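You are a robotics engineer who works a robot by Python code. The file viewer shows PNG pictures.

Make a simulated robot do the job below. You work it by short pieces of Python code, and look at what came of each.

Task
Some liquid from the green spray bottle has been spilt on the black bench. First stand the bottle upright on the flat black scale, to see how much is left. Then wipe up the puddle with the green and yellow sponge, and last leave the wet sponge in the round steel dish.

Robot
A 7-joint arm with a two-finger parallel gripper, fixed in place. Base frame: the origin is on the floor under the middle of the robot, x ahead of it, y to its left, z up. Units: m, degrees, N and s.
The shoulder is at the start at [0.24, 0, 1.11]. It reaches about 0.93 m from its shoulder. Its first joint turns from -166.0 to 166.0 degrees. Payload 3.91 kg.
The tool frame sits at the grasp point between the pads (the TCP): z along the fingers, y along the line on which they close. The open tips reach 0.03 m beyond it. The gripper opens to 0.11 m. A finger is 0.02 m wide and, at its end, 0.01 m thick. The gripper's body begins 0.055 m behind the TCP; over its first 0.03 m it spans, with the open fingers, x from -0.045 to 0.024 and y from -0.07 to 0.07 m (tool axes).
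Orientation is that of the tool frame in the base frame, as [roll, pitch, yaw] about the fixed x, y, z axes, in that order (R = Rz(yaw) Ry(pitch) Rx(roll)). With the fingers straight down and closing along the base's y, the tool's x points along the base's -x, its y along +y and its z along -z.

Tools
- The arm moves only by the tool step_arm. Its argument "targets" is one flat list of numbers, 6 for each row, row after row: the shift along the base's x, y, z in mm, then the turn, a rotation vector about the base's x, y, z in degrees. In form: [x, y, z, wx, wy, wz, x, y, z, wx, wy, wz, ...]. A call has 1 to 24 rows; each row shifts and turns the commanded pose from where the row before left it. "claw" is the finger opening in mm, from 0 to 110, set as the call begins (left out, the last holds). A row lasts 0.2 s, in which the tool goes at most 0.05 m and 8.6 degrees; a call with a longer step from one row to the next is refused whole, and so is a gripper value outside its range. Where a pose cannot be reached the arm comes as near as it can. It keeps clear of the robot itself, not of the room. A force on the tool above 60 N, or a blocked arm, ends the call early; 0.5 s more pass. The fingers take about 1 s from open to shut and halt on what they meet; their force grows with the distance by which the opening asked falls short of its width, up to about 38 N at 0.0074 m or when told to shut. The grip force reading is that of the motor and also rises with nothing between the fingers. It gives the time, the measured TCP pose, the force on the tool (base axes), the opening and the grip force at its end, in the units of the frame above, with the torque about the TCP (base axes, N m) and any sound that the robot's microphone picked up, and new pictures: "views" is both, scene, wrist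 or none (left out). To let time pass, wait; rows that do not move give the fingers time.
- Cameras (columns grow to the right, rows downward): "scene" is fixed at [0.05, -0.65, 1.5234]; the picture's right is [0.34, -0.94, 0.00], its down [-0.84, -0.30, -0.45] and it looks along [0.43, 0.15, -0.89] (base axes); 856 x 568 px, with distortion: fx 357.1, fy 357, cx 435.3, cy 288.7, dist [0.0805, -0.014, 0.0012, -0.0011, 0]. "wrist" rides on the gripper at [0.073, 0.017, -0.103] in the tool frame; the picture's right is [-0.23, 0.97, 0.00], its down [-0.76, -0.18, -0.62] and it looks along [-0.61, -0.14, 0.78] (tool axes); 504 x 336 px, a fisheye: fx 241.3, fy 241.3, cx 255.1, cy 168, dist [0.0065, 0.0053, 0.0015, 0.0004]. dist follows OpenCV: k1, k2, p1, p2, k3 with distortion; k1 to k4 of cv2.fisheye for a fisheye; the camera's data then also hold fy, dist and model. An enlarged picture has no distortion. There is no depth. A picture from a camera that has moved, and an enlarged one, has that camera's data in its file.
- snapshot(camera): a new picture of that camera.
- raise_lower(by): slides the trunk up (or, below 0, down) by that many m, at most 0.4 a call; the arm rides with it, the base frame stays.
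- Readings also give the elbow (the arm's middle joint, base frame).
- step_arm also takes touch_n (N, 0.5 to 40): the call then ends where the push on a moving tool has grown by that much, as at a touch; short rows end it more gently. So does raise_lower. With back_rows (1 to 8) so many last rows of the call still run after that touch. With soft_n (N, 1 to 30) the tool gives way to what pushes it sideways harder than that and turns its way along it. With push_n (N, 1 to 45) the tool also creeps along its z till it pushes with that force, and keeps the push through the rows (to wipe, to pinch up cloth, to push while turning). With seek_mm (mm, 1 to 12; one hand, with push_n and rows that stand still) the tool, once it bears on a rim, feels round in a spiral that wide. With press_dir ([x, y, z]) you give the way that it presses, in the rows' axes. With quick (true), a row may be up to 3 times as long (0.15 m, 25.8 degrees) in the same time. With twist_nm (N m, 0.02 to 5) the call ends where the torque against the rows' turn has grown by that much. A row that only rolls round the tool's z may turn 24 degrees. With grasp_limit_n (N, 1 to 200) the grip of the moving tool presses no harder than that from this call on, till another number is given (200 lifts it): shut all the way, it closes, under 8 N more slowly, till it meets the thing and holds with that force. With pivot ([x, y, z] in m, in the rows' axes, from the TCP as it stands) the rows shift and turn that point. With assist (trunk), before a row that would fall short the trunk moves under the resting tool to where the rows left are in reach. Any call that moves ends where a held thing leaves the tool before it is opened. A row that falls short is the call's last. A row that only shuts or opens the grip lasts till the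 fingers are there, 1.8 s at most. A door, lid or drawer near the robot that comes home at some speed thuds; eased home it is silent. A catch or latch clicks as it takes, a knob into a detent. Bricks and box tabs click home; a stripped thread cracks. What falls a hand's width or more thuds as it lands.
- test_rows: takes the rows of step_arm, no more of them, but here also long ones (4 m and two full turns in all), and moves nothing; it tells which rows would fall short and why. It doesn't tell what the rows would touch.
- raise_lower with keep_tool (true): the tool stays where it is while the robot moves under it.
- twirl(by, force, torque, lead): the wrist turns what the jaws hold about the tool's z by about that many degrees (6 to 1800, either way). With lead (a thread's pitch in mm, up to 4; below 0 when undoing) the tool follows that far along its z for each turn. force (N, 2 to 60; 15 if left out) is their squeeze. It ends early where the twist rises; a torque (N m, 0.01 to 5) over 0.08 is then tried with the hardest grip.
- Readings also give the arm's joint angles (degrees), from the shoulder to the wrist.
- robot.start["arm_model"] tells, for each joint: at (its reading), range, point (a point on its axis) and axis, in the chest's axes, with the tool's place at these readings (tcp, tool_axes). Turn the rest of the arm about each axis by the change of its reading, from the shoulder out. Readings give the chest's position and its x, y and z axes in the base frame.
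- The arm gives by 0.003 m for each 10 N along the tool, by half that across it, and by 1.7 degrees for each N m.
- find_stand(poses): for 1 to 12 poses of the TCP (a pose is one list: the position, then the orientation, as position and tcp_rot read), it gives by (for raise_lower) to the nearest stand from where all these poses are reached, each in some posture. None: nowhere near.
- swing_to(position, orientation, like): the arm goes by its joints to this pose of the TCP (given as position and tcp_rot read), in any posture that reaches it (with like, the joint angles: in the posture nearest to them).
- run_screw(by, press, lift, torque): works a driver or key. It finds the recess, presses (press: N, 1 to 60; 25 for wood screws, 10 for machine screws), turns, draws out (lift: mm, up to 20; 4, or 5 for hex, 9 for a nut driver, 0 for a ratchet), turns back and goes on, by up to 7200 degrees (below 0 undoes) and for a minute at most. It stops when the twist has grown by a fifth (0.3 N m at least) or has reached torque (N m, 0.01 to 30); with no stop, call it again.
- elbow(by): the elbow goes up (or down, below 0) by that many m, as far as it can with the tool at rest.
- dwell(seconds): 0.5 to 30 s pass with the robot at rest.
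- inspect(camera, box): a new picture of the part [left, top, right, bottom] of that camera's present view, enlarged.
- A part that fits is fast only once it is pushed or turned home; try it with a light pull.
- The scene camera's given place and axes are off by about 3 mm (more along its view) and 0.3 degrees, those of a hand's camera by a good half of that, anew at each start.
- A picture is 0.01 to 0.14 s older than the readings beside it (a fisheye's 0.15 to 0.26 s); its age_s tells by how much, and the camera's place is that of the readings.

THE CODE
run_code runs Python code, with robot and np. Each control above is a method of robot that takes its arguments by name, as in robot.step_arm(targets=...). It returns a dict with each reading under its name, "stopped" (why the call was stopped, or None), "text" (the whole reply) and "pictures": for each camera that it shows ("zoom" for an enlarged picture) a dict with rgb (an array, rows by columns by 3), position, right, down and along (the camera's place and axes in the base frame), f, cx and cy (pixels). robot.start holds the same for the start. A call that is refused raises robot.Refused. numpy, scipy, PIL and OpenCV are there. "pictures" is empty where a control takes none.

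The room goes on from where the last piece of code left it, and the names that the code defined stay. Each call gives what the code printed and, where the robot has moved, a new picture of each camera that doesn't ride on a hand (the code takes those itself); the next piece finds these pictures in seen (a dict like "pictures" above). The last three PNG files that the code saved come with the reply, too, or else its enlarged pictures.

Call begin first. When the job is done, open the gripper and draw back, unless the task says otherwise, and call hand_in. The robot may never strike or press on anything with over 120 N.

Request:
begin()

```text
The code runs in /workdir/runs/start0.
time_s: 0.0
position: [0.2636, -0.4022, 1.0675]
tcp_rot: [-179.9, 0.0, 179.9]
wrist_force: [-0.7, 0.0, 0.4]
moment: [-0.03, 0.02, 0.01]
opening: 0.1101
gripper_force: 0.1
joint angles: [26.6, 99.9, 70.3, 117.2, 71.8, 102.5, 32.4]
elbow: [0.5389, -0.1862, 1.1814]
trunk travel left (down, up): [-0.625, 0.057]
chest position: [0.1401, 0.0004, 1.1092]
chest axes: [[1.0, 0.0004, 0.0], [-0.0004, 1.0, 0.0], [0.0, 0.0, 1.0]]
at 0 s; pictures: scene
```

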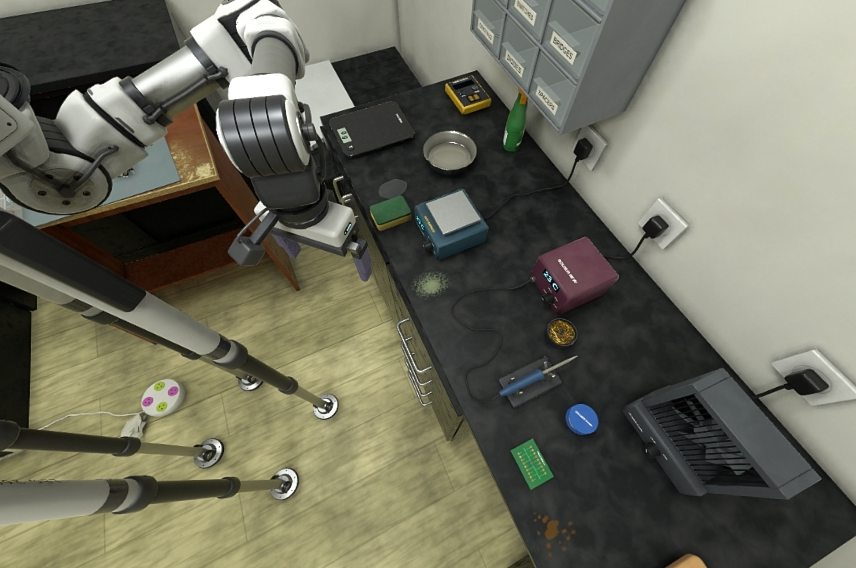

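```python
print(robot.start.keys())
for k,v in robot.start.items():
    if k!='pictures': print(k,v)
p=robot.start['pictures']
for k in p:
    print(k,{a:b for a,b in p[k].items() if a!='rgb'})
r=robot.inspect(camera='scene',box=[310,60,550,220])
r=robot.inspect(camera='scene',box=[350,160,510,310])
r=robot.snapshot(camera='wrist')
from PIL import Image
print({a:b for a,b in r['pictures']['wrist'].items() if a!='rgb'})
```

```text
dict_keys(['stopped', 'text', 'time_s', 'position', 'tcp_rot', 'wrist_force', 'moment', 'opening', 'gripper_force', 'joint angles', 'elbow', 'trunk travel left (down, up)', 'chest position', 'chest axes', 'pictures', 'arm_model'])
stopped None
text time_s: 0.0
position: [0.2636, -0.4022, 1.0675]
tcp_rot: [-179.9, 0.0, 179.9]
wrist_force: [-0.7, 0.0, 0.4]
moment: [-0.03, 0.02, 0.01]
opening: 0.1101
gripper_force: 0.1
joint angles: [26.6, 99.9, 70.3, 117.2, 71.8, 102.5, 32.4]
elbow: [0.5389, -0.1862, 1.1814]
trunk travel left (down, up): [-0.625, 0.057]
chest position: [0.1401, 0.0004, 1.1092]
chest axes: [[1.0, 0.0004, 0.0], [-0.0004, 1.0, 0.0], [0.0, 0.0, 1.0]]
time_s 0.0
position [0.2636, -0.4022, 1.0675]
tcp_rot [-179.9, 0.0, 179.9]
wrist_force [-0.7, 0.0, 0.4]
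moment [-0.03, 0.02, 0.01]
opening 0.1101
gripper_force 0.1
joint angles [26.6, 99.9, 70.3, 117.2, 71.8, 102.5, 32.4]
elbow [0.5389, -0.1862, 1.1814]
trunk travel left (down, up) [-0.625, 0.057]
chest position [0.1401, 0.0004, 1.1092]
chest axes [[1.0, 0.0004, 0.0], [-0.0004, 1.0, 0.0], [0.0, 0.0, 1.0]]
arm_model {'at': [26.65, 99.92, 70.31, 117.25, 71.82, 102.47, 32.35], 'range': [[-164.0, 164.0], [-66.0, 124.0], [-147.0, 147.0], [2.0, 147.0], [-164.0, 164.0], [-115.0, 115.0], [-172.0, 172.0]], 'point': [[0.1, 0.0, 0.1], [0.1, 0.0, 0.0], [0.1951, -0.0477, 0.0186], [0.4002, -0.1878, 0.0737], [0.3252, -0.2751, 0.1094], [0.1233, -0.403, 0.1623], [0.1233, -0.4031, 0.0923]], 'axis': [[0.0, 0.0, -1.0], [-0.4485, -0.8938, 0.0], [0.8804, -0.4418, 0.1722], [-0.0062, -0.3739, -0.9274], [-0.8246, -0.5227, 0.2163], [0.5355, -0.8446, 0.0005], [0.0, -0.0006, -1.0]], 'slides': [False, False, False, False, False, False, False], 'tcp': [0.1233, -0.4031, -0.0427], 'tool_axes': [[-1.0, -0.0004, 0.0], [-0.0004, 1.0, -0.0006], [0.0, -0.0006, -1.0]]}
scene {'position': array([ 0.05  , -0.65  ,  1.5234]), 'right': array([ 0.3354, -0.9421,  0.    ]), 'down': array([-0.8397, -0.2989, -0.4534]), 'along': array([ 0.4271,  0.152 , -0.8913]), 'f': 357.1, 'cx': 435.3, 'cy': 288.7, 'fy': 357.0, 'dist': array([ 0.0805, -0.014 ,  0.0012, -0.0011,  0.    ]), 'model': 'radial', 'age_s': 0.046}
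wrist {'position': array([ 0.1906, -0.3867,  1.1704]), 'right': array([ 2.273e-01,  9.738e-01, -3.000e-04]), 'down': array([ 0.7621, -0.1777,  0.6226]), 'along': array([ 0.6063, -0.1417, -0.7825]), 'f': 241.3, 'cx': 255.1, 'cy': 168.0, 'fy': 241.3, 'dist': array([0.0065, 0.0053, 0.0015, 0.0004]), 'model': 'fisheye', 'age_s': 0.191}
{'position': array([ 0.1906, -0.3867,  1.1704]), 'right': array([ 2.273e-01,  9.738e-01, -3.000e-04]), 'down': array([ 0.7621, -0.1777,  0.6226]), 'along': array([ 0.6063, -0.1417, -0.7825]), 'f': 241.3, 'cx': 255.1, 'cy': 168.0, 'fy': 241.3, 'dist': array([0.0065, 0.0053, 0.0015, 0.0004]), 'model': 'fisheye', 'age_s': 0.191}
at 0 s; pictures: 002_zoom.png, 003_zoom.png
```

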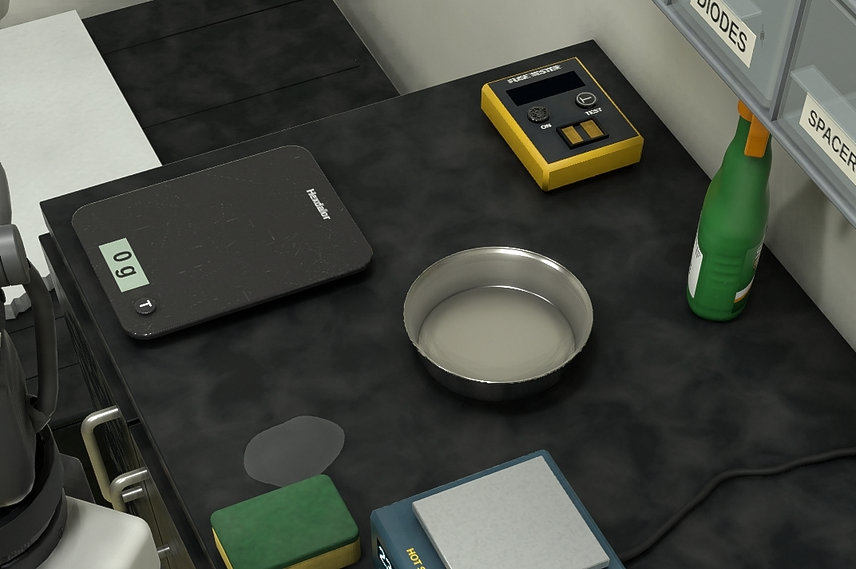

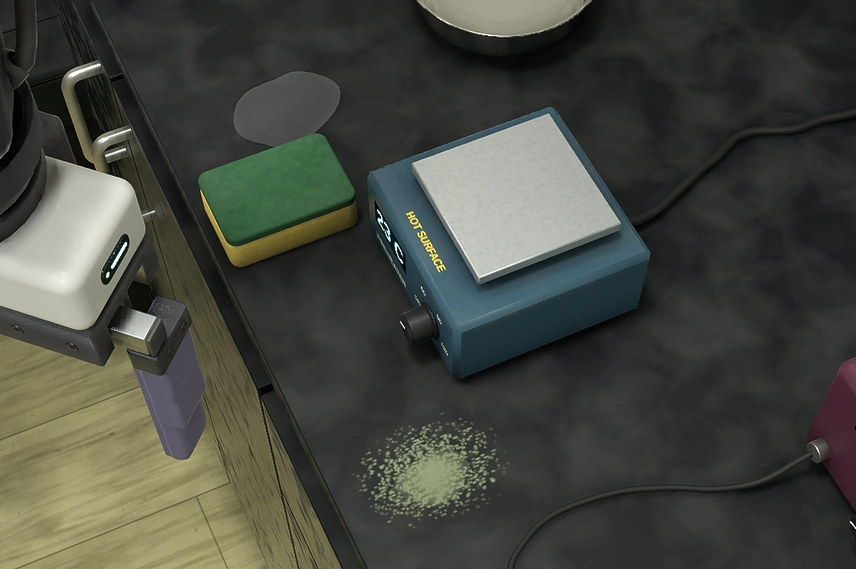

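```python
import cv2
from scipy.spatial.transform import Rotation as Rot
np.set_printoptions(precision=4,suppress=True)
def ray(pic,u,v):
    K=np.array([[pic['f'],0,pic['cx']],[0,pic.get('fy',pic['f']),pic['cy']],[0,0,1.]])
    pt=np.array([[[u,v]]],float)
    m=pic.get('model')
    if m=='fisheye':
        n=cv2.fisheye.undistortPoints(pt,K,np.array(pic['dist'],float).reshape(4,1))[0,0]
    elif m=='radial':
        n=cv2.undistortPoints(pt,K,np.array(pic['dist'],float))[0,0]
    else:
        n=np.array([(u-pic['cx'])/pic['f'],(v-pic['cy'])/pic.get('fy',pic['f'])])
    d=n[0]*np.array(pic['right'])+n[1]*np.array(pic['down'])+np.array(pic['along'])
    return np.array(pic['position']),d/np.linalg.norm(d)
def onz(pic,u,v,z):
    o,d=ray(pic,u,v); return o+d*(z-o[2])/d[2]
def proj(pic,P):
    P=np.atleast_2d(np.array(P,float))-np.array(pic['position'])
    c=np.stack([P@pic['right'],P@pic['down'],P@pic['along']],1)
    K=np.array([[pic['f'],0,pic['cx']],[0,pic.get('fy',pic['f']),pic['cy']],[0,0,1.]])
    m=pic.get('model')
    if m=='fisheye':
        return cv2.fisheye.projectPoints(c.reshape(-1,1,3),np.zeros(3),np.zeros(3),K,np.array(pic['dist'],float))[0].reshape(-1,2)
    return cv2.projectPoints(c,np.zeros(3),np.zeros(3),K,np.array(pic['dist'],float) if m=='radial' else np.zeros(5))[0].reshape(-1,2)
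def tri(*obs):
    A=np.zeros((3,3));b=np.zeros(3);rs=[]
    for pic,u,v in obs:
        o,d=ray(pic,u,v);M=np.eye(3)-np.outer(d,d);A+=M;b+=M@o;rs.append((o,M))
    P=np.linalg.solve(A,b)
    return P,[round(float(np.linalg.norm(M@(P-o))),4) for o,M in rs]
def save(pic,name,s=1):
    im=Image.fromarray(pic['rgb'])
    if s!=1: im=im.resize((int(im.width*s),int(im.height*s)),Image.LANCZOS)
    im.save(name)
S0=robot.start['pictures']['scene']; W0=r['pictures']['wrist']
save(W0,'w0.png',2)
for z in (0.7,0.75,0.8,0.85,0.9):
    print(z,[onz(S0,*uv,z)[:2] for uv in [(322,117),(478,70),(535,567),(513,149),(392,188),(392,212),(372,128),(450,152)]])
```

```text
0.7 [array([0.922 , 0.0594]), array([ 1.3346, -0.3575]), array([-0.0226, -0.8662]), array([ 0.9967, -0.5752]), array([ 0.7202, -0.2739]), array([ 0.637 , -0.3083]), array([ 0.9333, -0.1153]), array([ 0.9189, -0.3904])]
0.75 [array([0.869 , 0.0163]), array([ 1.2566, -0.3753]), array([-0.0182, -0.853 ]), array([ 0.9393, -0.5798]), array([ 0.6795, -0.2967]), array([ 0.6014, -0.3291]), array([ 0.8796, -0.1477]), array([ 0.8662, -0.4062])]
0.8 [array([ 0.8161, -0.0268]), array([ 1.1786, -0.393 ]), array([-0.0138, -0.8399]), array([ 0.8818, -0.5843]), array([ 0.6388, -0.3195]), array([ 0.5657, -0.3498]), array([ 0.826 , -0.1802]), array([ 0.8134, -0.4219])]
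0.85 [array([ 0.7631, -0.0698]), array([ 1.1006, -0.4108]), array([-0.0094, -0.8268]), array([ 0.8243, -0.5888]), array([ 0.5981, -0.3424]), array([ 0.5301, -0.3706]), array([ 0.7724, -0.2127]), array([ 0.7606, -0.4377])]
0.9 [array([ 0.7102, -0.1129]), array([ 1.0226, -0.4285]), array([-0.0049, -0.8136]), array([ 0.7668, -0.5934]), array([ 0.5574, -0.3652]), array([ 0.4944, -0.3913]), array([ 0.7187, -0.2452]), array([ 0.7079, -0.4535])]
at 0 s; pictures: w0.png
```

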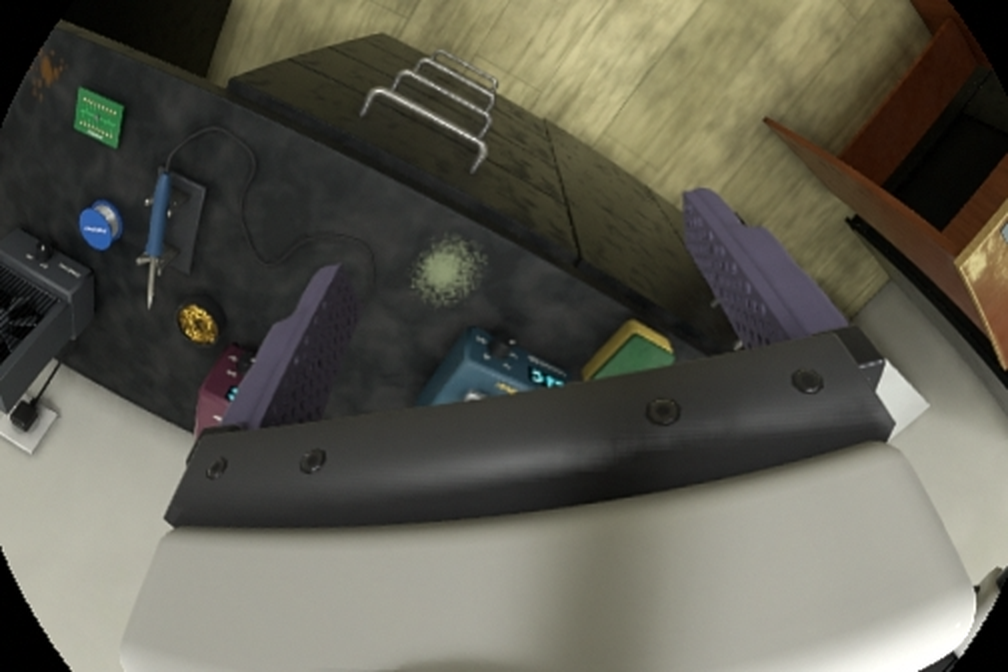

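```python
print(tri((S0,431,284),(W0,447/2,270/2)))
print(tri((S0,531,463),(W0,99/2,117/2)))
print(tri((S0,561,332),(W0,197/2,324/2)))
print(tri((S0,577,356),(W0,150/2,309/2)))
print(tri((S0,552,528),(W0,49/2,69/2)))
r=robot.inspect(camera='scene',box=[450,0,690,170])
r=robot.inspect(camera='scene',box=[480,70,560,160])
```

```text
(array([ 0.4225, -0.5053,  0.7526]), [0.0049, 0.0049])
(array([ 0.1285, -0.814 ,  0.7578]), [0.0008, 0.0008])
(array([ 0.3973, -0.8177,  0.7758]), [0.0029, 0.0029])
(array([ 0.3491, -0.8532,  0.795 ]), [0.0014, 0.0014])
(array([ 0.0423, -0.8703,  0.7481]), [0.0022, 0.0022])
at 0 s; pictures: 005_zoom.png, 006_zoom.png
```

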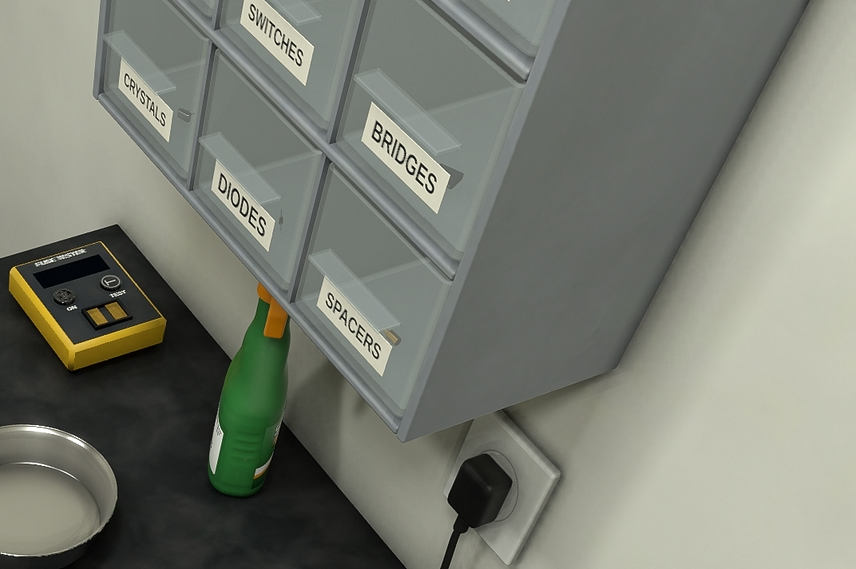

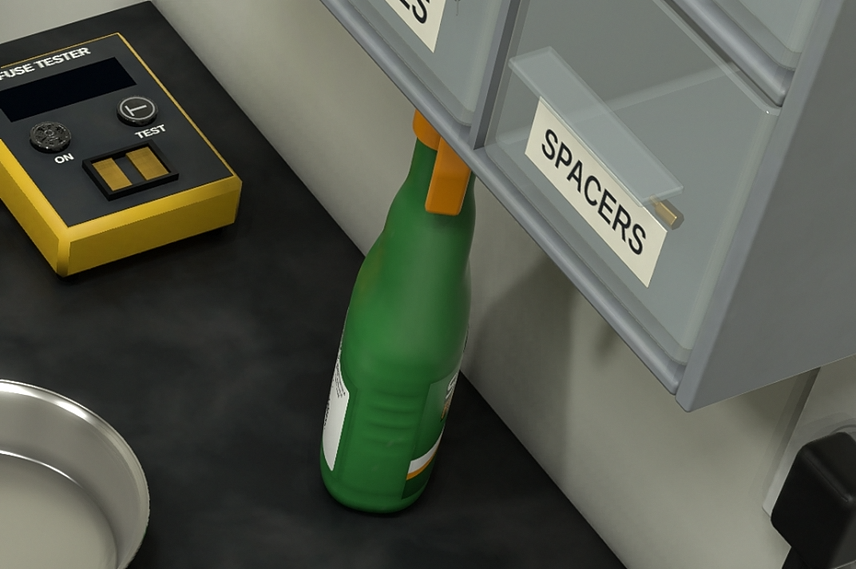

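```python
Z5=None
r=robot.inspect(camera='scene',box=[450,0,690,170]); Z5=r['pictures']['zoom']
r=robot.inspect(camera='scene',box=[310,60,550,220]); Z2=r['pictures']['zoom']
r=robot.inspect(camera='scene',box=[480,70,560,160]); Z6=r['pictures']['zoom']
r=robot.inspect(camera='scene',box=[350,160,510,310]); Z3=r['pictures']['zoom']
print({a:b for a,b in Z5.items() if a!='rgb'})
zb=0.75
a=onz(Z2,40,202,zb); b=onz(Z2,594,40,zb); c=onz(S0,535,567,zb); d=onz(S0,855,522,zb)
print(a,b,c,d)
U=(a-c)/np.linalg.norm(a-c); N=np.array([U[1],-U[0],0]); print(U,N,np.degrees(np.arctan2(U[1],U[0])))
def un(P): return np.array([P@U,P@N,P[2]])
print(un(a),un(b),un(c),un(d))
def onn(pic,u,v,n):
    o,dd=ray(pic,u,v); return o+dd*(n-o@N)/(dd@N)
nw=un(b)[1]
cb=onn(Z5,617,368,nw); print('cab back',un(cb))
print('cab front',un(onz(Z5,403,441,cb[2])),un(onz(Z5,95,97,cb[2])))
for nm,pic,uv in [('bottle front',Z6,(372,514)),('bl',Z6,(321,470)),('br',Z6,(425,490)),('sc1',Z2,(135,338)),('sc2',Z2,(374,265)),('sc3',Z2,(300,143)),('sc4',Z2,(68,210)),('pud',Z2,(294,452)),('dish',Z2,(500,345))]:
    P=onz(pic,*uv,zb); print(nm,P,un(P))
```

```text
{'position': array([ 0.05  , -0.65  ,  1.5234]), 'right': array([ 0.3354, -0.9421,  0.    ]), 'down': array([-0.8397, -0.2989, -0.4534]), 'along': array([ 0.4271,  0.152 , -0.8913]), 'f': 1245.7, 'cx': -24.9, 'cy': 967.7, 'age_s': 0.046}
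[0.8678 0.0229 0.75  ] [ 1.2543 -0.3733  0.75  ] [-0.0182 -0.853   0.75  ] [ 0.241 -1.345  0.75 ]
[0.7111 0.7031 0.    ] [ 0.7031 -0.7111  0.    ] 44.67523830288576
[0.6332 0.5938 0.75  ] [0.6294 1.1474 0.75  ] [-0.6127  0.5938  0.75  ] [-0.7743  1.1259  0.75  ]
cab back [0.0275 1.1474 1.0031]
cab front [0.0295 0.9905 1.0031] [0.4246 0.9897 1.0031]
bottle front [ 0.9252 -0.5769  0.75  ] [0.2523 1.0607 0.75  ]
bl [ 0.9448 -0.5477  0.75  ] [0.2868 1.0538 0.75  ]
br [ 0.9483 -0.5962  0.75  ] [0.2552 1.0907 0.75  ]
sc1 [ 0.7457 -0.1292  0.75  ] [0.4394 0.6161 0.75  ]
sc2 [ 0.8926 -0.2845  0.75  ] [0.4347 0.8299 0.75  ]
sc3 [ 1.0186 -0.1636  0.75  ] [0.6093 0.8325 0.75  ]
sc4 [ 0.8668 -0.0052  0.75  ] [0.6127 0.6131 0.75  ]
pud [ 0.676  -0.3007  0.75  ] [0.2693 0.6891 0.75  ]
dish [ 0.8394 -0.4163  0.75  ] [0.3042 0.8862 0.75  ]
at 0 s; pictures: 008_zoom.png, 009_zoom.png, 010_zoom.png
```

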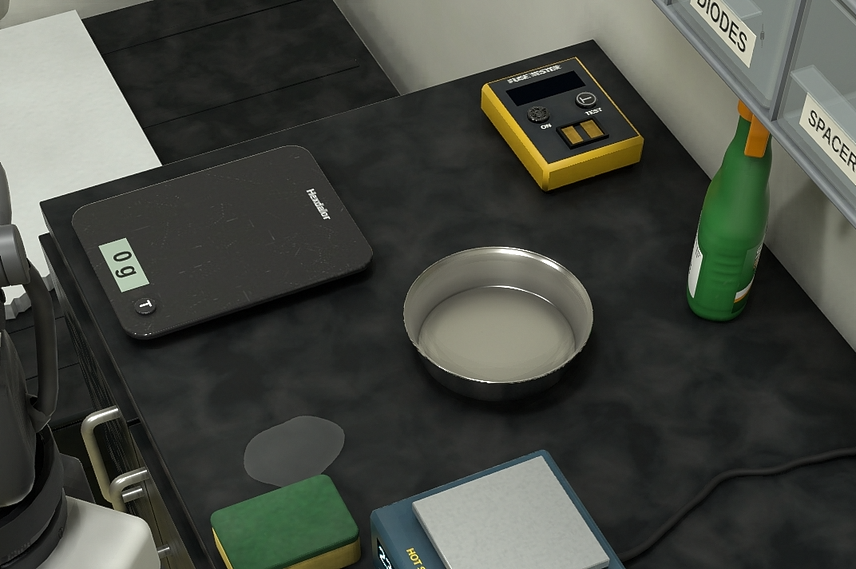

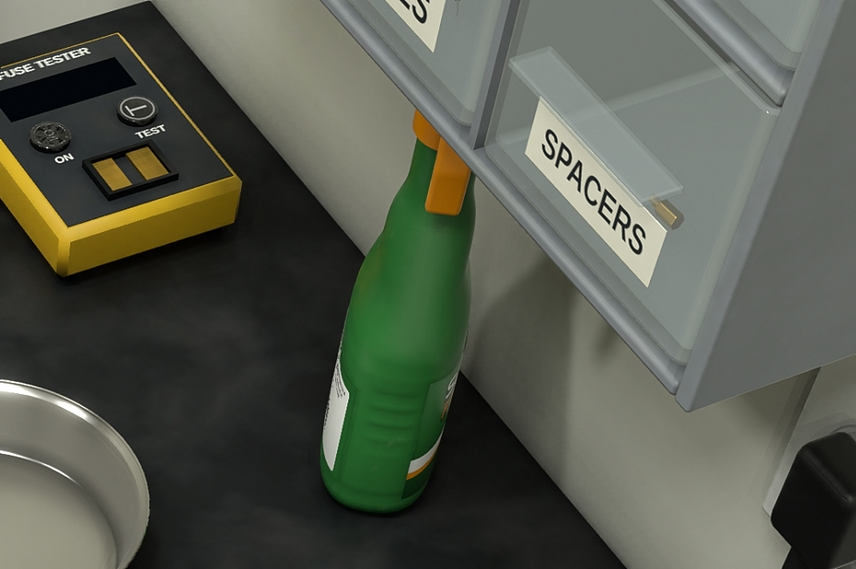

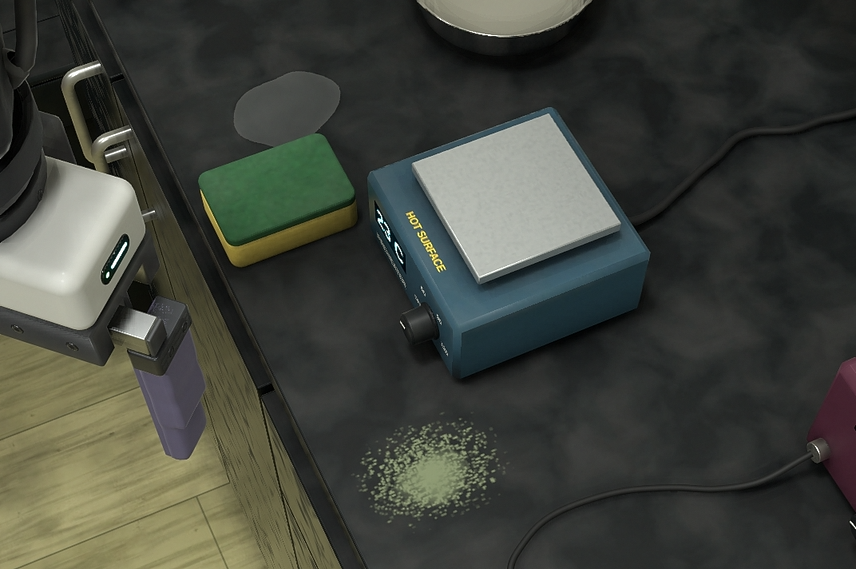

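```python
AM=robot.start['arm_model']
q0=np.array(AM['at']);PT=np.array(AM['point']);AX=np.array(AM['axis']);RG=np.array(AM['range'])
print(np.array(AM['tool_axes']))
def fk(q,chest):
    R=np.eye(3);t=np.zeros(3);pts=[]
    for i in range(7):
        pts.append(R@PT[i]+t+chest)
        Ri=Rot.from_rotvec(AX[i]/np.linalg.norm(AX[i])*np.radians(q[i]-q0[i])).as_matrix()
        ti=PT[i]-Ri@PT[i]
        t=R@ti+t;R=R@Ri
    return R@np.array(AM['tcp'])+t+chest,R@np.array(AM['tool_axes']).T,np.array(pts)
def rpy(R): return Rot.from_matrix(R).as_euler('xyz',degrees=True)
def Rof(e): return Rot.from_euler('xyz',e,degrees=True).as_matrix()
def bp(u,n,z): return U*u+N*n+np.array([0,0,z])
def Rside(yaw,pitch):
    y,p=np.radians([yaw,pitch]); z=np.array([np.cos(y)*np.cos(p),np.sin(y)*np.cos(p),-np.sin(p)])
    x=np.array([np.cos(y)*np.sin(p),np.sin(y)*np.sin(p),np.cos(p)])
    return np.stack([x,np.cross(z,x),z],1)
from scipy.optimize import least_squares
def ik(P,R,chest,qi,w=1e-4):
    def f(q):
        p,Rr,_=fk(q,chest)
        return np.r_[(p-P),0.2*Rot.from_matrix(Rr@R.T).as_rotvec(),w*np.radians(q-qi)]
    s=least_squares(f,np.clip(qi,RG[:,0]+1,RG[:,1]-1),bounds=(RG[:,0],RG[:,1]))
    return s.x,np.linalg.norm(f(s.x)[:6])
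ch=np.array(robot.start['chest position'])
print(fk(q0,ch))
for uv in [(325,406),(250,381),(207,453),(285,484)]: print(onz(S0,*uv,0))
for yaw in (-38,-25,-15):
  for pit in (0,10):
    P=np.array([0.955,-0.57,0.85])
    print(yaw,pit,robot.find_stand(poses=[list(P)+list(rpy(Rside(yaw,pit)))])['text'])
```

```text
[[-1.     -0.0004  0.    ]
 [-0.0004  1.     -0.0006]
 [ 0.     -0.0006 -1.    ]]
(array([ 0.2634, -0.4027,  1.0665]), array([[-1.    , -0.0004,  0.    ],
       [-0.0004,  1.    , -0.0006],
       [ 0.    , -0.0006, -1.    ]]), array([[ 0.2401,  0.0004,  1.2092],
       [ 0.2401,  0.0004,  1.1092],
       [ 0.3352, -0.0473,  1.1278],
       [ 0.5403, -0.1874,  1.1829],
       [ 0.4653, -0.2747,  1.2186],
       [ 0.2634, -0.4026,  1.2715],
       [ 0.2634, -0.4027,  1.2015]]))
[ 0.1294 -0.1487  0.    ]
[0.1201 0.1879 0.    ]
[-0.1565  0.1836  0.    ]
[-0.1554 -0.1423  0.    ]
solution.py:74: UserWarning: Gimbal lock detected. Setting third angle to zero since it is not possible to uniquely determine all angles.
-38 0 by: None
-38 10 by: None
-25 0 by: None
-25 10 by: None
-15 0 by: None
-15 10 by: None
at 0 s; pictures: scene
```

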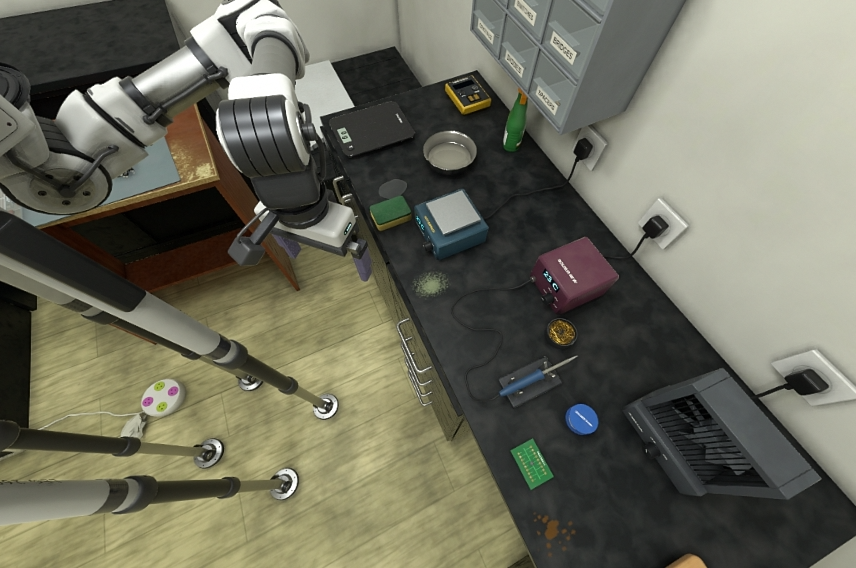

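```python
import warnings; warnings.filterwarnings('ignore')
sh=np.array([0.24,0,0])
dd=np.array([np.cos(np.radians(-38.5)),np.sin(np.radians(-38.5)),0])
for D in (0.8,0.86,0.88,0.89,0.90,0.91):
  for pit in (1,10,20):
    P=sh+dd*D+[0,0,0.86]
    print(D,pit,robot.find_stand(poses=[list(P)+list(rpy(Rside(-38.5,pit)))])['text'])
```

```text
0.8 1 by: -0.2
0.8 10 by: -0.2
0.8 20 by: -0.1
0.86 1 by: -0.2
0.86 10 by: -0.2
0.86 20 by: -0.1
0.88 1 by: -0.2
0.88 10 by: -0.2
0.88 20 by: None
0.89 1 by: -0.2
0.89 10 by: None
0.89 20 by: None
0.9 1 by: None
0.9 10 by: None
0.9 20 by: None
0.91 1 by: None
0.91 10 by: None
0.91 20 by: None
at 0 s; pictures: scene
```

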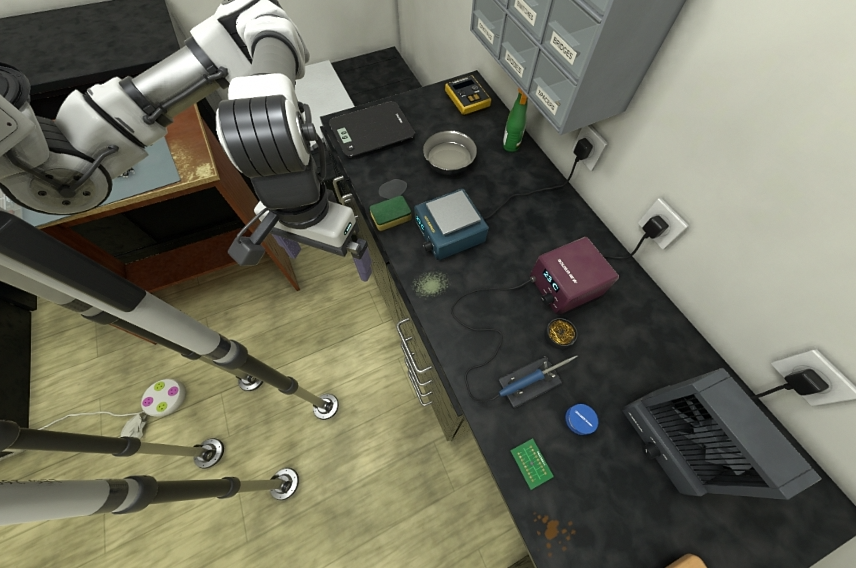

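```python
ch2=ch.copy(); ch2[2]=0.92
for D in (0.6,0.8,0.89,0.9,0.91,0.92,0.925,0.93):
    P=sh+dd*D+[0,0,0.86]
    for qi in ([30,100,70,40,70,20,30],[30,100,70,40,-70,20,30],[30,90,0,40,0,20,0]):
        q,e=ik(P,Rside(-38.5,4),ch2,np.array(qi,float))
        print(D,q.round(0),round(e,4),fk(q,ch2)[2][3].round(3))
```

```text
0.6 [102.  79. -97. 124. 164.  61.  91.] 0.0252 [ 0.202 -0.352  0.846]
0.6 [-16. 116. 114. 124.   2. -64.  54.] 0.0 [0.565 0.059 1.067]
0.6 [102.  79. -97. 124. 164.  61.  91.] 0.0252 [ 0.202 -0.352  0.846]
0.8 [ 78.  79. -88.  79. 164.  38.  94.] 0.0245 [ 0.345 -0.339  0.853]
0.8 [  3. 104. 115.  80.   1. -40.  62.] 0.0 [ 0.591 -0.048  0.992]
0.8 [ -1.  94. 102.  80.   1. -40.  78.] 0.0 [ 0.6   -0.031  0.938]
0.89 [ 17.  96. 114.  48.  -0. -24.  67.] 0.0 [ 0.575 -0.134  0.943]
0.89 [ 17.  96. 113.  48.  -0. -24.  67.] 0.0 [ 0.575 -0.134  0.943]
0.89 [ 15.  88.  96.  48.  -0. -24.  86.] 0.0 [ 0.579 -0.125  0.906]
0.9 [ 19.  95. 113.  42.  -1. -21.  67.] 0.0 [ 0.569 -0.149  0.936]
0.9 [ 19.  95. 113.  42.  -1. -21.  67.] 0.0 [ 0.569 -0.148  0.935]
0.9 [ 17.  88.  95.  42.  -1. -21.  87.] 0.0 [ 0.573 -0.141  0.903]
0.91 [ 22.  93. 113.  36.  -1. -18.  68.] 0.0 [ 0.561 -0.166  0.927]
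0.91 [ 22.  93. 113.  36.  -1. -18.  68.] 0.0 [ 0.561 -0.166  0.926]
0.91 [ 21.  87.  94.  36.  -1. -18.  88.] 0.0 [ 0.564 -0.16   0.901]
0.92 [ 38.  87. 118.   2. -21.  -1.  82.] 0.0039 [ 0.505 -0.243  0.883]
0.92 [ 26.  91. 112.  26.  -1. -13.  69.] 0.0 [ 0.548 -0.189  0.915]
0.92 [ 25.  87.  93.  26.  -2. -13.  89.] 0.0 [ 0.55  -0.185  0.899]
0.925 [ 37.  87. 118.   4.  -9.  -2.  72.] 0.0 [ 0.51  -0.239  0.887]
0.925 [ 30.  90. 112.  18.  -2.  -9.  70.] 0.0 [ 0.535 -0.209  0.905]
0.925 [30. 87. 92. 18. -2. -9. 91.] 0.0 [ 0.535 -0.207  0.898]
0.93 [ 35.  88. 109.   8. 164.   4. -93.] 0.0044 [ 0.516 -0.232  0.895]
0.93 [33. 87. 95. 11. -4. -6. 89.] 0.0037 [ 0.523 -0.224  0.897]
0.93 [ 33.  85.  78.  11.  -4.  -6. 106.] 0.0037 [ 0.523 -0.224  0.897]
at 0 s; pictures: none, as the robot has not moved
```

```python
def simswing(qa,qb,chest,n=10):
    for s in np.linspace(0,1,n+1):
        q=qa+(qb-qa)*s; p,R,pts=fk(q,chest)
        cam=p+R@np.array([0.073,0.017,-0.103])
        print(round(s,1),'tcp',un(p).round(3),'cam',un(cam).round(3),'wr',un(pts[5]).round(3),'el',un(pts[3]).round(3))
PV=sh+dd*0.60+[0,0,0.99]; RV=Rside(-38.5,8)
qv,e=ik(PV,RV,ch,np.array([-10,100,115,110,0,-60,60.]));print(qv,e,PV,un(PV),rpy(RV))
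simswing(q0,qv,ch)
```

```text
[-16.4117 105.5135 114.5288 122.6522   4.8592 -63.5823  61.7958] 1.2041818755116933e-08 [ 0.7096 -0.3735  0.99  ] [0.242  0.7645 0.99  ] [-180.   -82.   -38.5]
0.0 tcp [-0.096  0.472  1.066] cam [-0.136  0.408  1.169] wr [-0.096  0.471  1.272] el [0.252 0.513 1.183]
0.1 tcp [-0.119  0.459  1.048] cam [-0.139  0.416  1.166] wr [-0.079  0.494  1.246] el [0.277 0.506 1.184]
0.2 tcp [-0.141  0.456  1.042] cam [-0.138  0.432  1.167] wr [-0.058  0.515  1.219] el [0.302 0.497 1.185]
0.3 tcp [-0.16   0.47   1.045] cam [-0.132  0.459  1.169] wr [-0.033  0.534  1.193] el [0.325 0.487 1.185]
0.4 tcp [-0.169  0.503  1.054] cam [-0.118  0.496  1.171] wr [-0.004  0.55   1.167] el [0.349 0.474 1.186]
0.5 tcp [-0.162  0.555  1.062] cam [-0.093  0.539  1.169] wr [0.028 0.563 1.141] el [0.371 0.46  1.187]
0.6 tcp [-0.131  0.619  1.064] cam [-0.055  0.584  1.161] wr [0.062 0.573 1.115] el [0.392 0.444 1.188]
0.7 tcp [-0.072  0.685  1.057] cam [-0.003  0.626  1.146] wr [0.1   0.578 1.09 ] el [0.413 0.426 1.189]
0.8 tcp [0.014 0.739 1.04 ] cam [0.062 0.658 1.126] wr [0.138 0.578 1.065] el [0.431 0.406 1.189]
0.9 tcp [0.122 0.769 1.016] cam [0.136 0.676 1.102] wr [0.178 0.573 1.041] el [0.449 0.385 1.19 ]
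1.0 tcp [0.242 0.764 0.99 ] cam [0.214 0.675 1.077] wr [0.218 0.563 1.019] el [0.465 0.363 1.191]
at 0 s; pictures: none, as the robot has not moved
```

```python
r=robot.swing_to(position=list(PV),orientation=list(rpy(RV)),like=list(qv)); print(r['text'])
W1=robot.snapshot(camera='wrist')['pictures']['wrist']; save(W1,'w1.png',2)
```

```text
time_s: 4.3
position: [0.7095, -0.3727, 0.9901]
tcp_rot: [178.8, -82.2, -37.4]
wrist_force: [0.2, -0.4, -0.5]
moment: [0.03, -0.03, 0.0]
opening: 0.1101
gripper_force: 0.2
joint angles: [-17.5, 103.5, 113.4, 122.7, 5.6, -63.1, 63.7]
elbow: [0.5853, 0.0759, 1.1815]
trunk travel left (down, up): [-0.625, 0.057]
chest position: [0.1399, 0.0011, 1.1105]
chest axes: [[1.0, 0.0, 0.0], [0.0, 1.0, -0.0001], [0.0, 0.0001, 1.0]]
at 4 s; pictures: scene, w1.png
```

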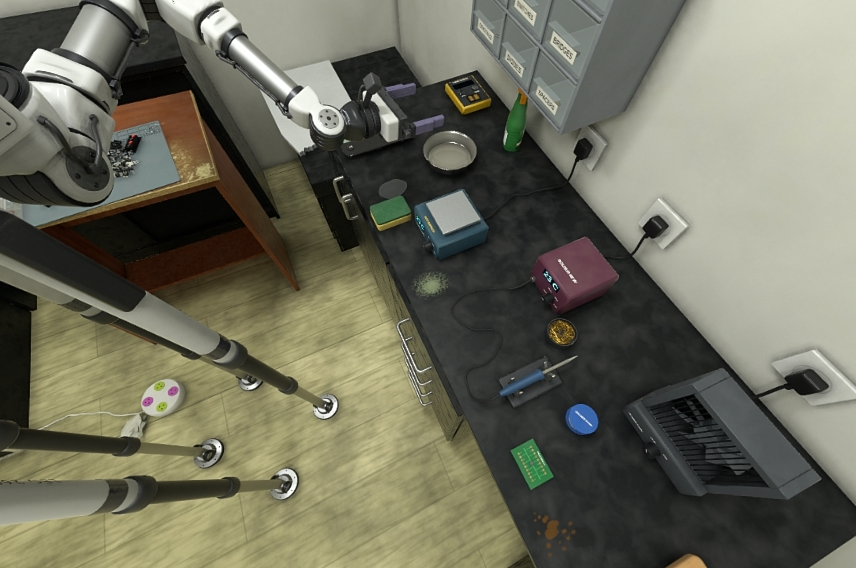

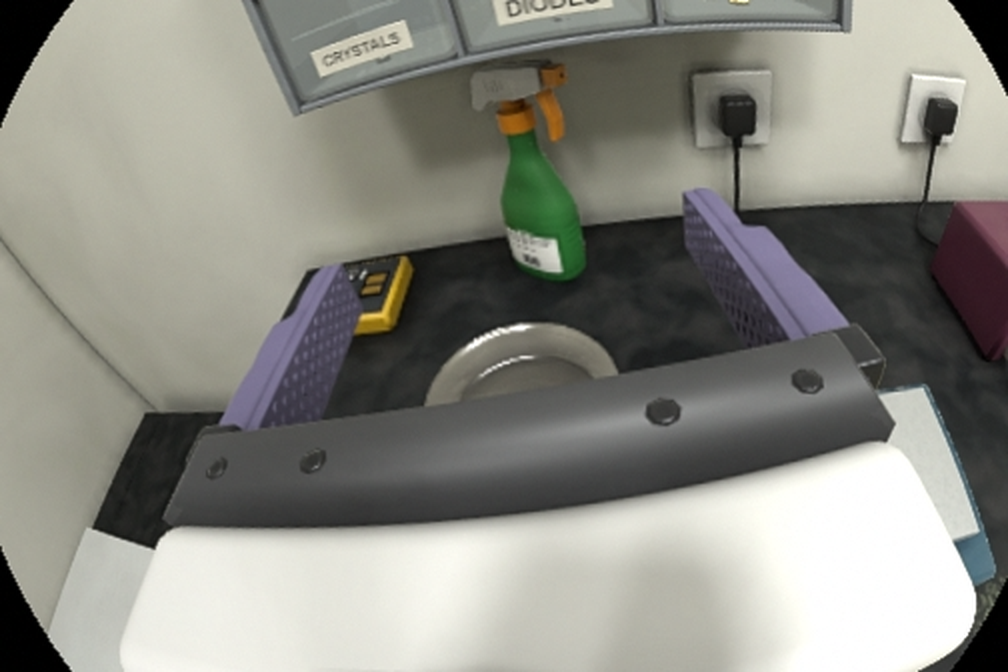

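```python
W1z=robot.inspect(camera='wrist',box=[185,15,345,155])['pictures']['zoom']
print({a:b for a,b in W1z.items() if a!='rgb'},W1z['rgb'].shape)
save(W1z,'w1z.png',2)
```

```text
{'position': array([ 0.6282, -0.3284,  1.0773]), 'right': array([-0.6345, -0.7405, -0.2217]), 'down': array([-0.453 ,  0.5887, -0.6695]), 'along': array([ 0.6263, -0.3243, -0.7089]), 'f': 628.8, 'cx': 217.8, 'cy': 512.2, 'age_s': 0.164} (504, 504, 3)
at 4 s; pictures: w1z.png
```

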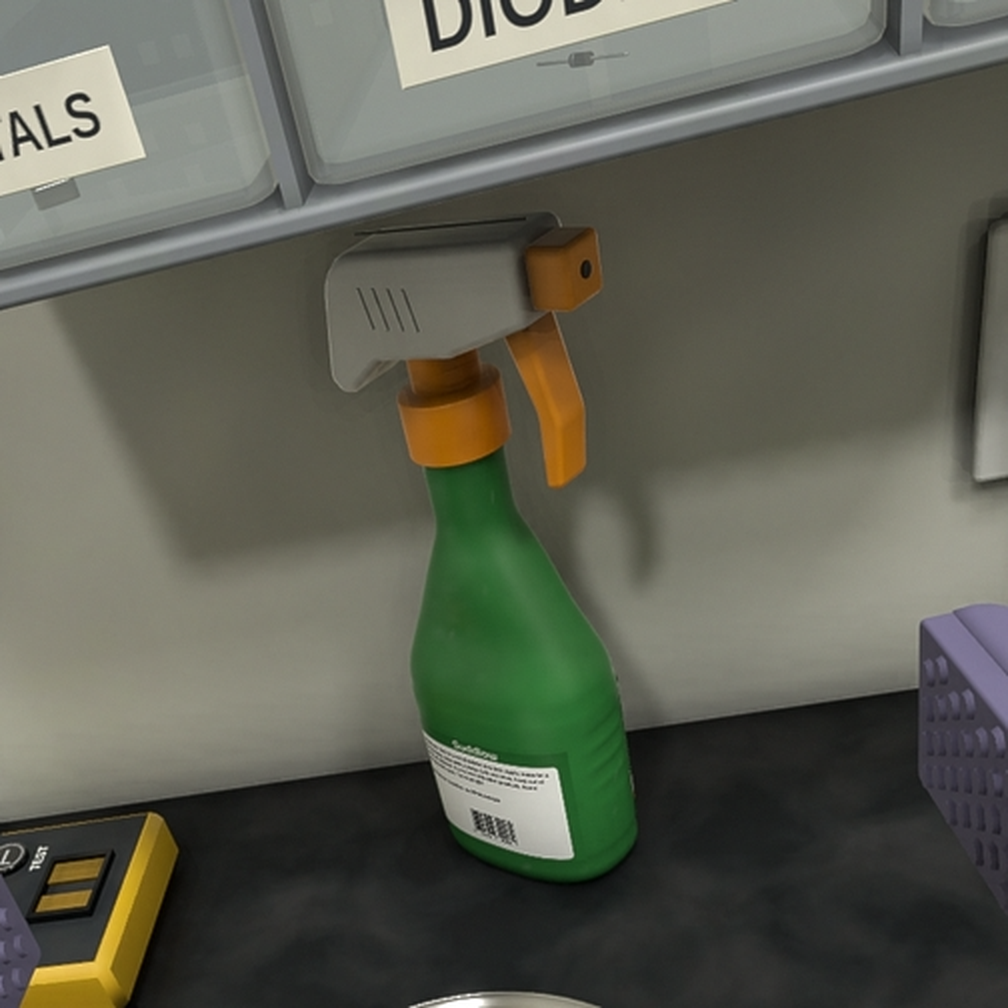

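```python
def show(nm,res): print(nm,res[0],un(res[0]),res[1])
show('trigger tip',tri((Z6,443,214),(W1z,567/2,484/2)))
show('cab front right',tri((Z5,403,441),(W1,851/2,32/2)))
show('cab front left',tri((Z5,95,97),(W1,295/2,114/2)))
show('tester corner',tri((Z6,62,277),(W1,389/2,332/2)))
show('bench corner',tri((Z2,594,40),(W1,306/2,270/2)))
show('neck',tri((Z6,443,175),(W1z,470/2,490/2)))
for uv in [(452,835),(480,862),(520,875),(570,884),(610,874),(636,845)]:
    P=onz(W1z,uv[0]/2,uv[1]/2,0.752);print(P,un(P))
for uv in [(322,475),(335,500),(372,514),(405,507),(425,487)]:
    P=onz(Z6,*uv,0.752);print(P,un(P))
```

```text
trigger tip [ 0.9159 -0.5778  0.9082] [0.2451 1.0549 0.9082] [0.0003, 0.0003]
cab front right [ 0.7151 -0.6835  1.0048] [0.0279 0.9888 1.0048] [0.0001, 0.0001]
cab front left [ 0.994  -0.4064  1.0048] [0.4211 0.9878 1.0048] [0.0004, 0.0004]
tester corner [ 1.0198 -0.3972  0.7586] [0.4459 0.9994 0.7586] [0.0004, 0.0004]
bench corner [ 1.2442 -0.3757  0.7563] [0.6207 1.142  0.7563] [0.0001, 0.0001]
neck [ 0.9536 -0.5708  0.9006] [0.2768 1.0764 0.9006] [0.0017, 0.0017]
[ 0.9936 -0.5534  0.752 ] [0.3174 1.0921 0.752 ]
[ 0.9701 -0.5485  0.752 ] [0.3042 1.0721 0.752 ]
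[ 0.9501 -0.5526  0.752 ] [0.2871 1.0609 0.752 ]
[ 0.9294 -0.5604  0.752 ] [0.2669 1.0519 0.752 ]
[ 0.9204 -0.5737  0.752 ] [0.2511 1.0551 0.752 ]
[ 0.924  -0.5923  0.752 ] [0.2406 1.0708 0.752 ]
[ 0.9395 -0.5492  0.752 ] [0.282  1.0511 0.752 ]
[ 0.9259 -0.5589  0.752 ] [0.2654 1.0484 0.752 ]
[ 0.9229 -0.5771  0.752 ] [0.2505 1.0593 0.752 ]
[ 0.9323 -0.5903  0.752 ] [0.248  1.0752 0.752 ]
[ 0.9479 -0.5959  0.752 ] [0.2551 1.0902 0.752 ]
at 4 s; pictures: none, as the robot has not moved
```

```python
# dish rim: find the height at which both views give the same circle
def circ(P):
    A=np.c_[2*P[:,0],2*P[:,1],np.ones(len(P))];s=np.linalg.lstsq(A,(P[:,:2]**2).sum(1),rcond=None)[0]
    rr=np.sqrt(s[2]+s[0]**2+s[1]**2);return s[:2],rr,np.std(np.linalg.norm(P[:,:2]-s[:2],axis=1))
rimS=[(403,315),(420,275),(455,253),(495,246),(540,254),(577,279),(593,315),(580,351),(545,376),(500,383),(455,374),(418,349)]
rimW=[(427,400),(440,372),(470,340),(520,323),(570,329),(600,348),(618,372)]
for z in (0.78,0.79,0.80,0.81):
    A=np.array([onz(Z2,*p,z) for p in rimS]);B=np.array([onz(W1,p[0]/2,p[1]/2,z) for p in rimW])
    c,rr,s=circ(A);print(z,c,rr,s,np.linalg.norm(B[:,:2]-c,axis=1)-rr)
# hot plate: vertical edge
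for z in (0.81,0.82,0.83):
    print(z,[un(onz(Z3,*p,z))[:2] for p in [(368,171),(556,106),(651,251),(458,322)]])
print('base',un(onz(Z3,457,379,0.756)),un(onz(Z3,640,308,0.756)))
show('plate corner',tri((Z3,552,113),(W1,925/2,388/2)))
show('plate corner',tri((Z3,411,165),(W1,925/2,388/2)))
show('plate corner',tri((Z3,622,223),(W1,925/2,388/2)))
# bottle profile in mid plane
C=np.array([0.958,-0.572,0]);la=np.array([np.cos(np.radians(8)),np.sin(np.radians(8)),0]);nn=np.array([-la[1],la[0],0])
def onplane(pic,u,v,P0,n):
    o,d=ray(pic,u,v);return o+d*((P0-o)@n)/(d@n)
for nm,uv in [('top',(450,225)),('nozzle',(586,269)),('tail',(345,390)),('collar top',(452,385)),('collar bot',(460,445)),('neck bot',(478,520)),('sh L',(412,660)),('sh R',(612,665))]:
    P=onplane(W1z,uv[0]/2,uv[1]/2,C,nn);print(nm,P,(P-C)@la)
```

```text
0.78 [ 0.8426 -0.4126] 0.07654922106440852 0.0005922120161899961 [-0.013  -0.0091  0.002   0.0095  0.014   0.0159  0.0181]
0.79 [ 0.8319 -0.4158] 0.07551950326693573 0.0005842457528567813 [-0.0076 -0.0055  0.002   0.0053  0.0066  0.0072  0.009 ]
0.8 [ 0.8213 -0.419 ] 0.07448978546945083 0.0005762794895236029 [-0.0022 -0.0016  0.0026  0.0016 -0.0006 -0.0015 -0.0001]
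0.81 [ 0.8106 -0.4222] 0.07346006767198185 0.0005683132261903848 [ 0.0034  0.0027  0.0038 -0.0013 -0.0073 -0.0101 -0.0092]
0.81 [array([0.1435, 0.7033]), array([0.1408, 0.8425]), array([0.0062, 0.8422]), array([0.0094, 0.7062])]
0.82 [array([0.1356, 0.7004]), array([0.133 , 0.8377]), array([0.0002, 0.8373]), array([0.0034, 0.7033])]
0.83 [array([0.1277, 0.6975]), array([0.1251, 0.8328]), array([-0.0058,  0.8325]), array([-0.0027,  0.7004])]
base [0.0017 0.7023 0.756 ] [0.     0.8385 0.756 ]
plate corner [ 0.6021 -0.5163  0.8988] [0.0652 0.7905 0.8988] [0.004, 0.004]
plate corner [ 0.5756 -0.4693  0.9058] [0.0794 0.7384 0.9058] [0.0373, 0.0373]
plate corner [ 0.5899 -0.574   0.8383] [0.0159 0.8229 0.8383] [0.0004, 0.0004]
top [ 0.9434 -0.5741  0.978 ] -0.014791939296375093
nozzle [ 0.8986 -0.5804  0.9677] -0.060008211809675166
tail [ 1.0042 -0.5655  0.929 ] 0.0466277237868909
collar top [ 0.9551 -0.5724  0.9342] -0.0029462040990400782
collar bot [ 0.957  -0.5721  0.9155] -0.0010216331447670546
neck bot [ 0.9559 -0.5723  0.8907] -0.0020952785258052005
sh L [ 1.0069 -0.5651  0.8259] 0.04938965898737728
sh R [ 0.9083 -0.579   0.8468] -0.05015026317660848
at 4 s; pictures: none, as the robot has not moved
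```

```python
def st(r):
    global cur
    cur=r
    P=np.array(r['position']);print('stop',r['stopped'],'t',r['time_s'],'P',P,'un',un(P),'rot',r['tcp_rot'],'F',r['wrist_force'],'M',r['moment'],'open',r['opening'],'gf',r['gripper_force'],'q',r['joint angles'],'el',r['elbow'],'chest',r['chest position'])
    ex=[l for l in r['text'].split('\n') if l.split(':')[0] not in ('time_s','position','tcp_rot','wrist_force','moment','opening','gripper_force','joint angles','elbow','trunk travel left (down, up)','chest position','chest axes')]
    if ex: print('   ',ex)
r=robot.raise_lower(by=-0.07);st(r)
r=robot.raise_lower(by=-0.14,keep_tool=True);st(r)
W2=robot.snapshot(camera='wrist')['pictures']['wrist']; save(W2,'w2.png',2)
W2z=robot.inspect(camera='wrist',box=[175,0,345,150])['pictures']['zoom'];save(W2z,'w2z.png',2)
Zh=robot.inspect(camera='scene',box=[280,70,470,200])['pictures']['zoom'];save(Zh,'zh.png')
```

```text
stop None t 5.8 P [ 0.7097 -0.3733  0.9208] un [0.2422 0.7644 0.9208] rot [178.8, -82.2, -37.5] F [-0.6, -1.0, 0.2] M [0.02, 0.0, 0.0] open 0.1101 gf 0.0 q [-17.3, 103.8, 113.7, 122.6, 5.7, -63.1, 63.2] el [0.5857, 0.0747, 1.1137] chest [0.1401, 0.0002, 1.0419]
stop None t 8.4 P [ 0.7094 -0.374   0.9213] un [0.2415 0.7647 0.9213] rot [178.8, -82.1, -37.7] F [1.0, 0.4, 0.0] M [-0.01, 0.03, 0.03] open 0.1101 gf 0.0 q [-23.2, 120.0, 98.9, 124.2, -14.9, -55.1, 67.2] el [0.5419, 0.0905, 1.0792] chest [0.1393, -0.0005, 0.9032]
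at 8 s; pictures: scene, w2.png, w2z.png, zh.png
```

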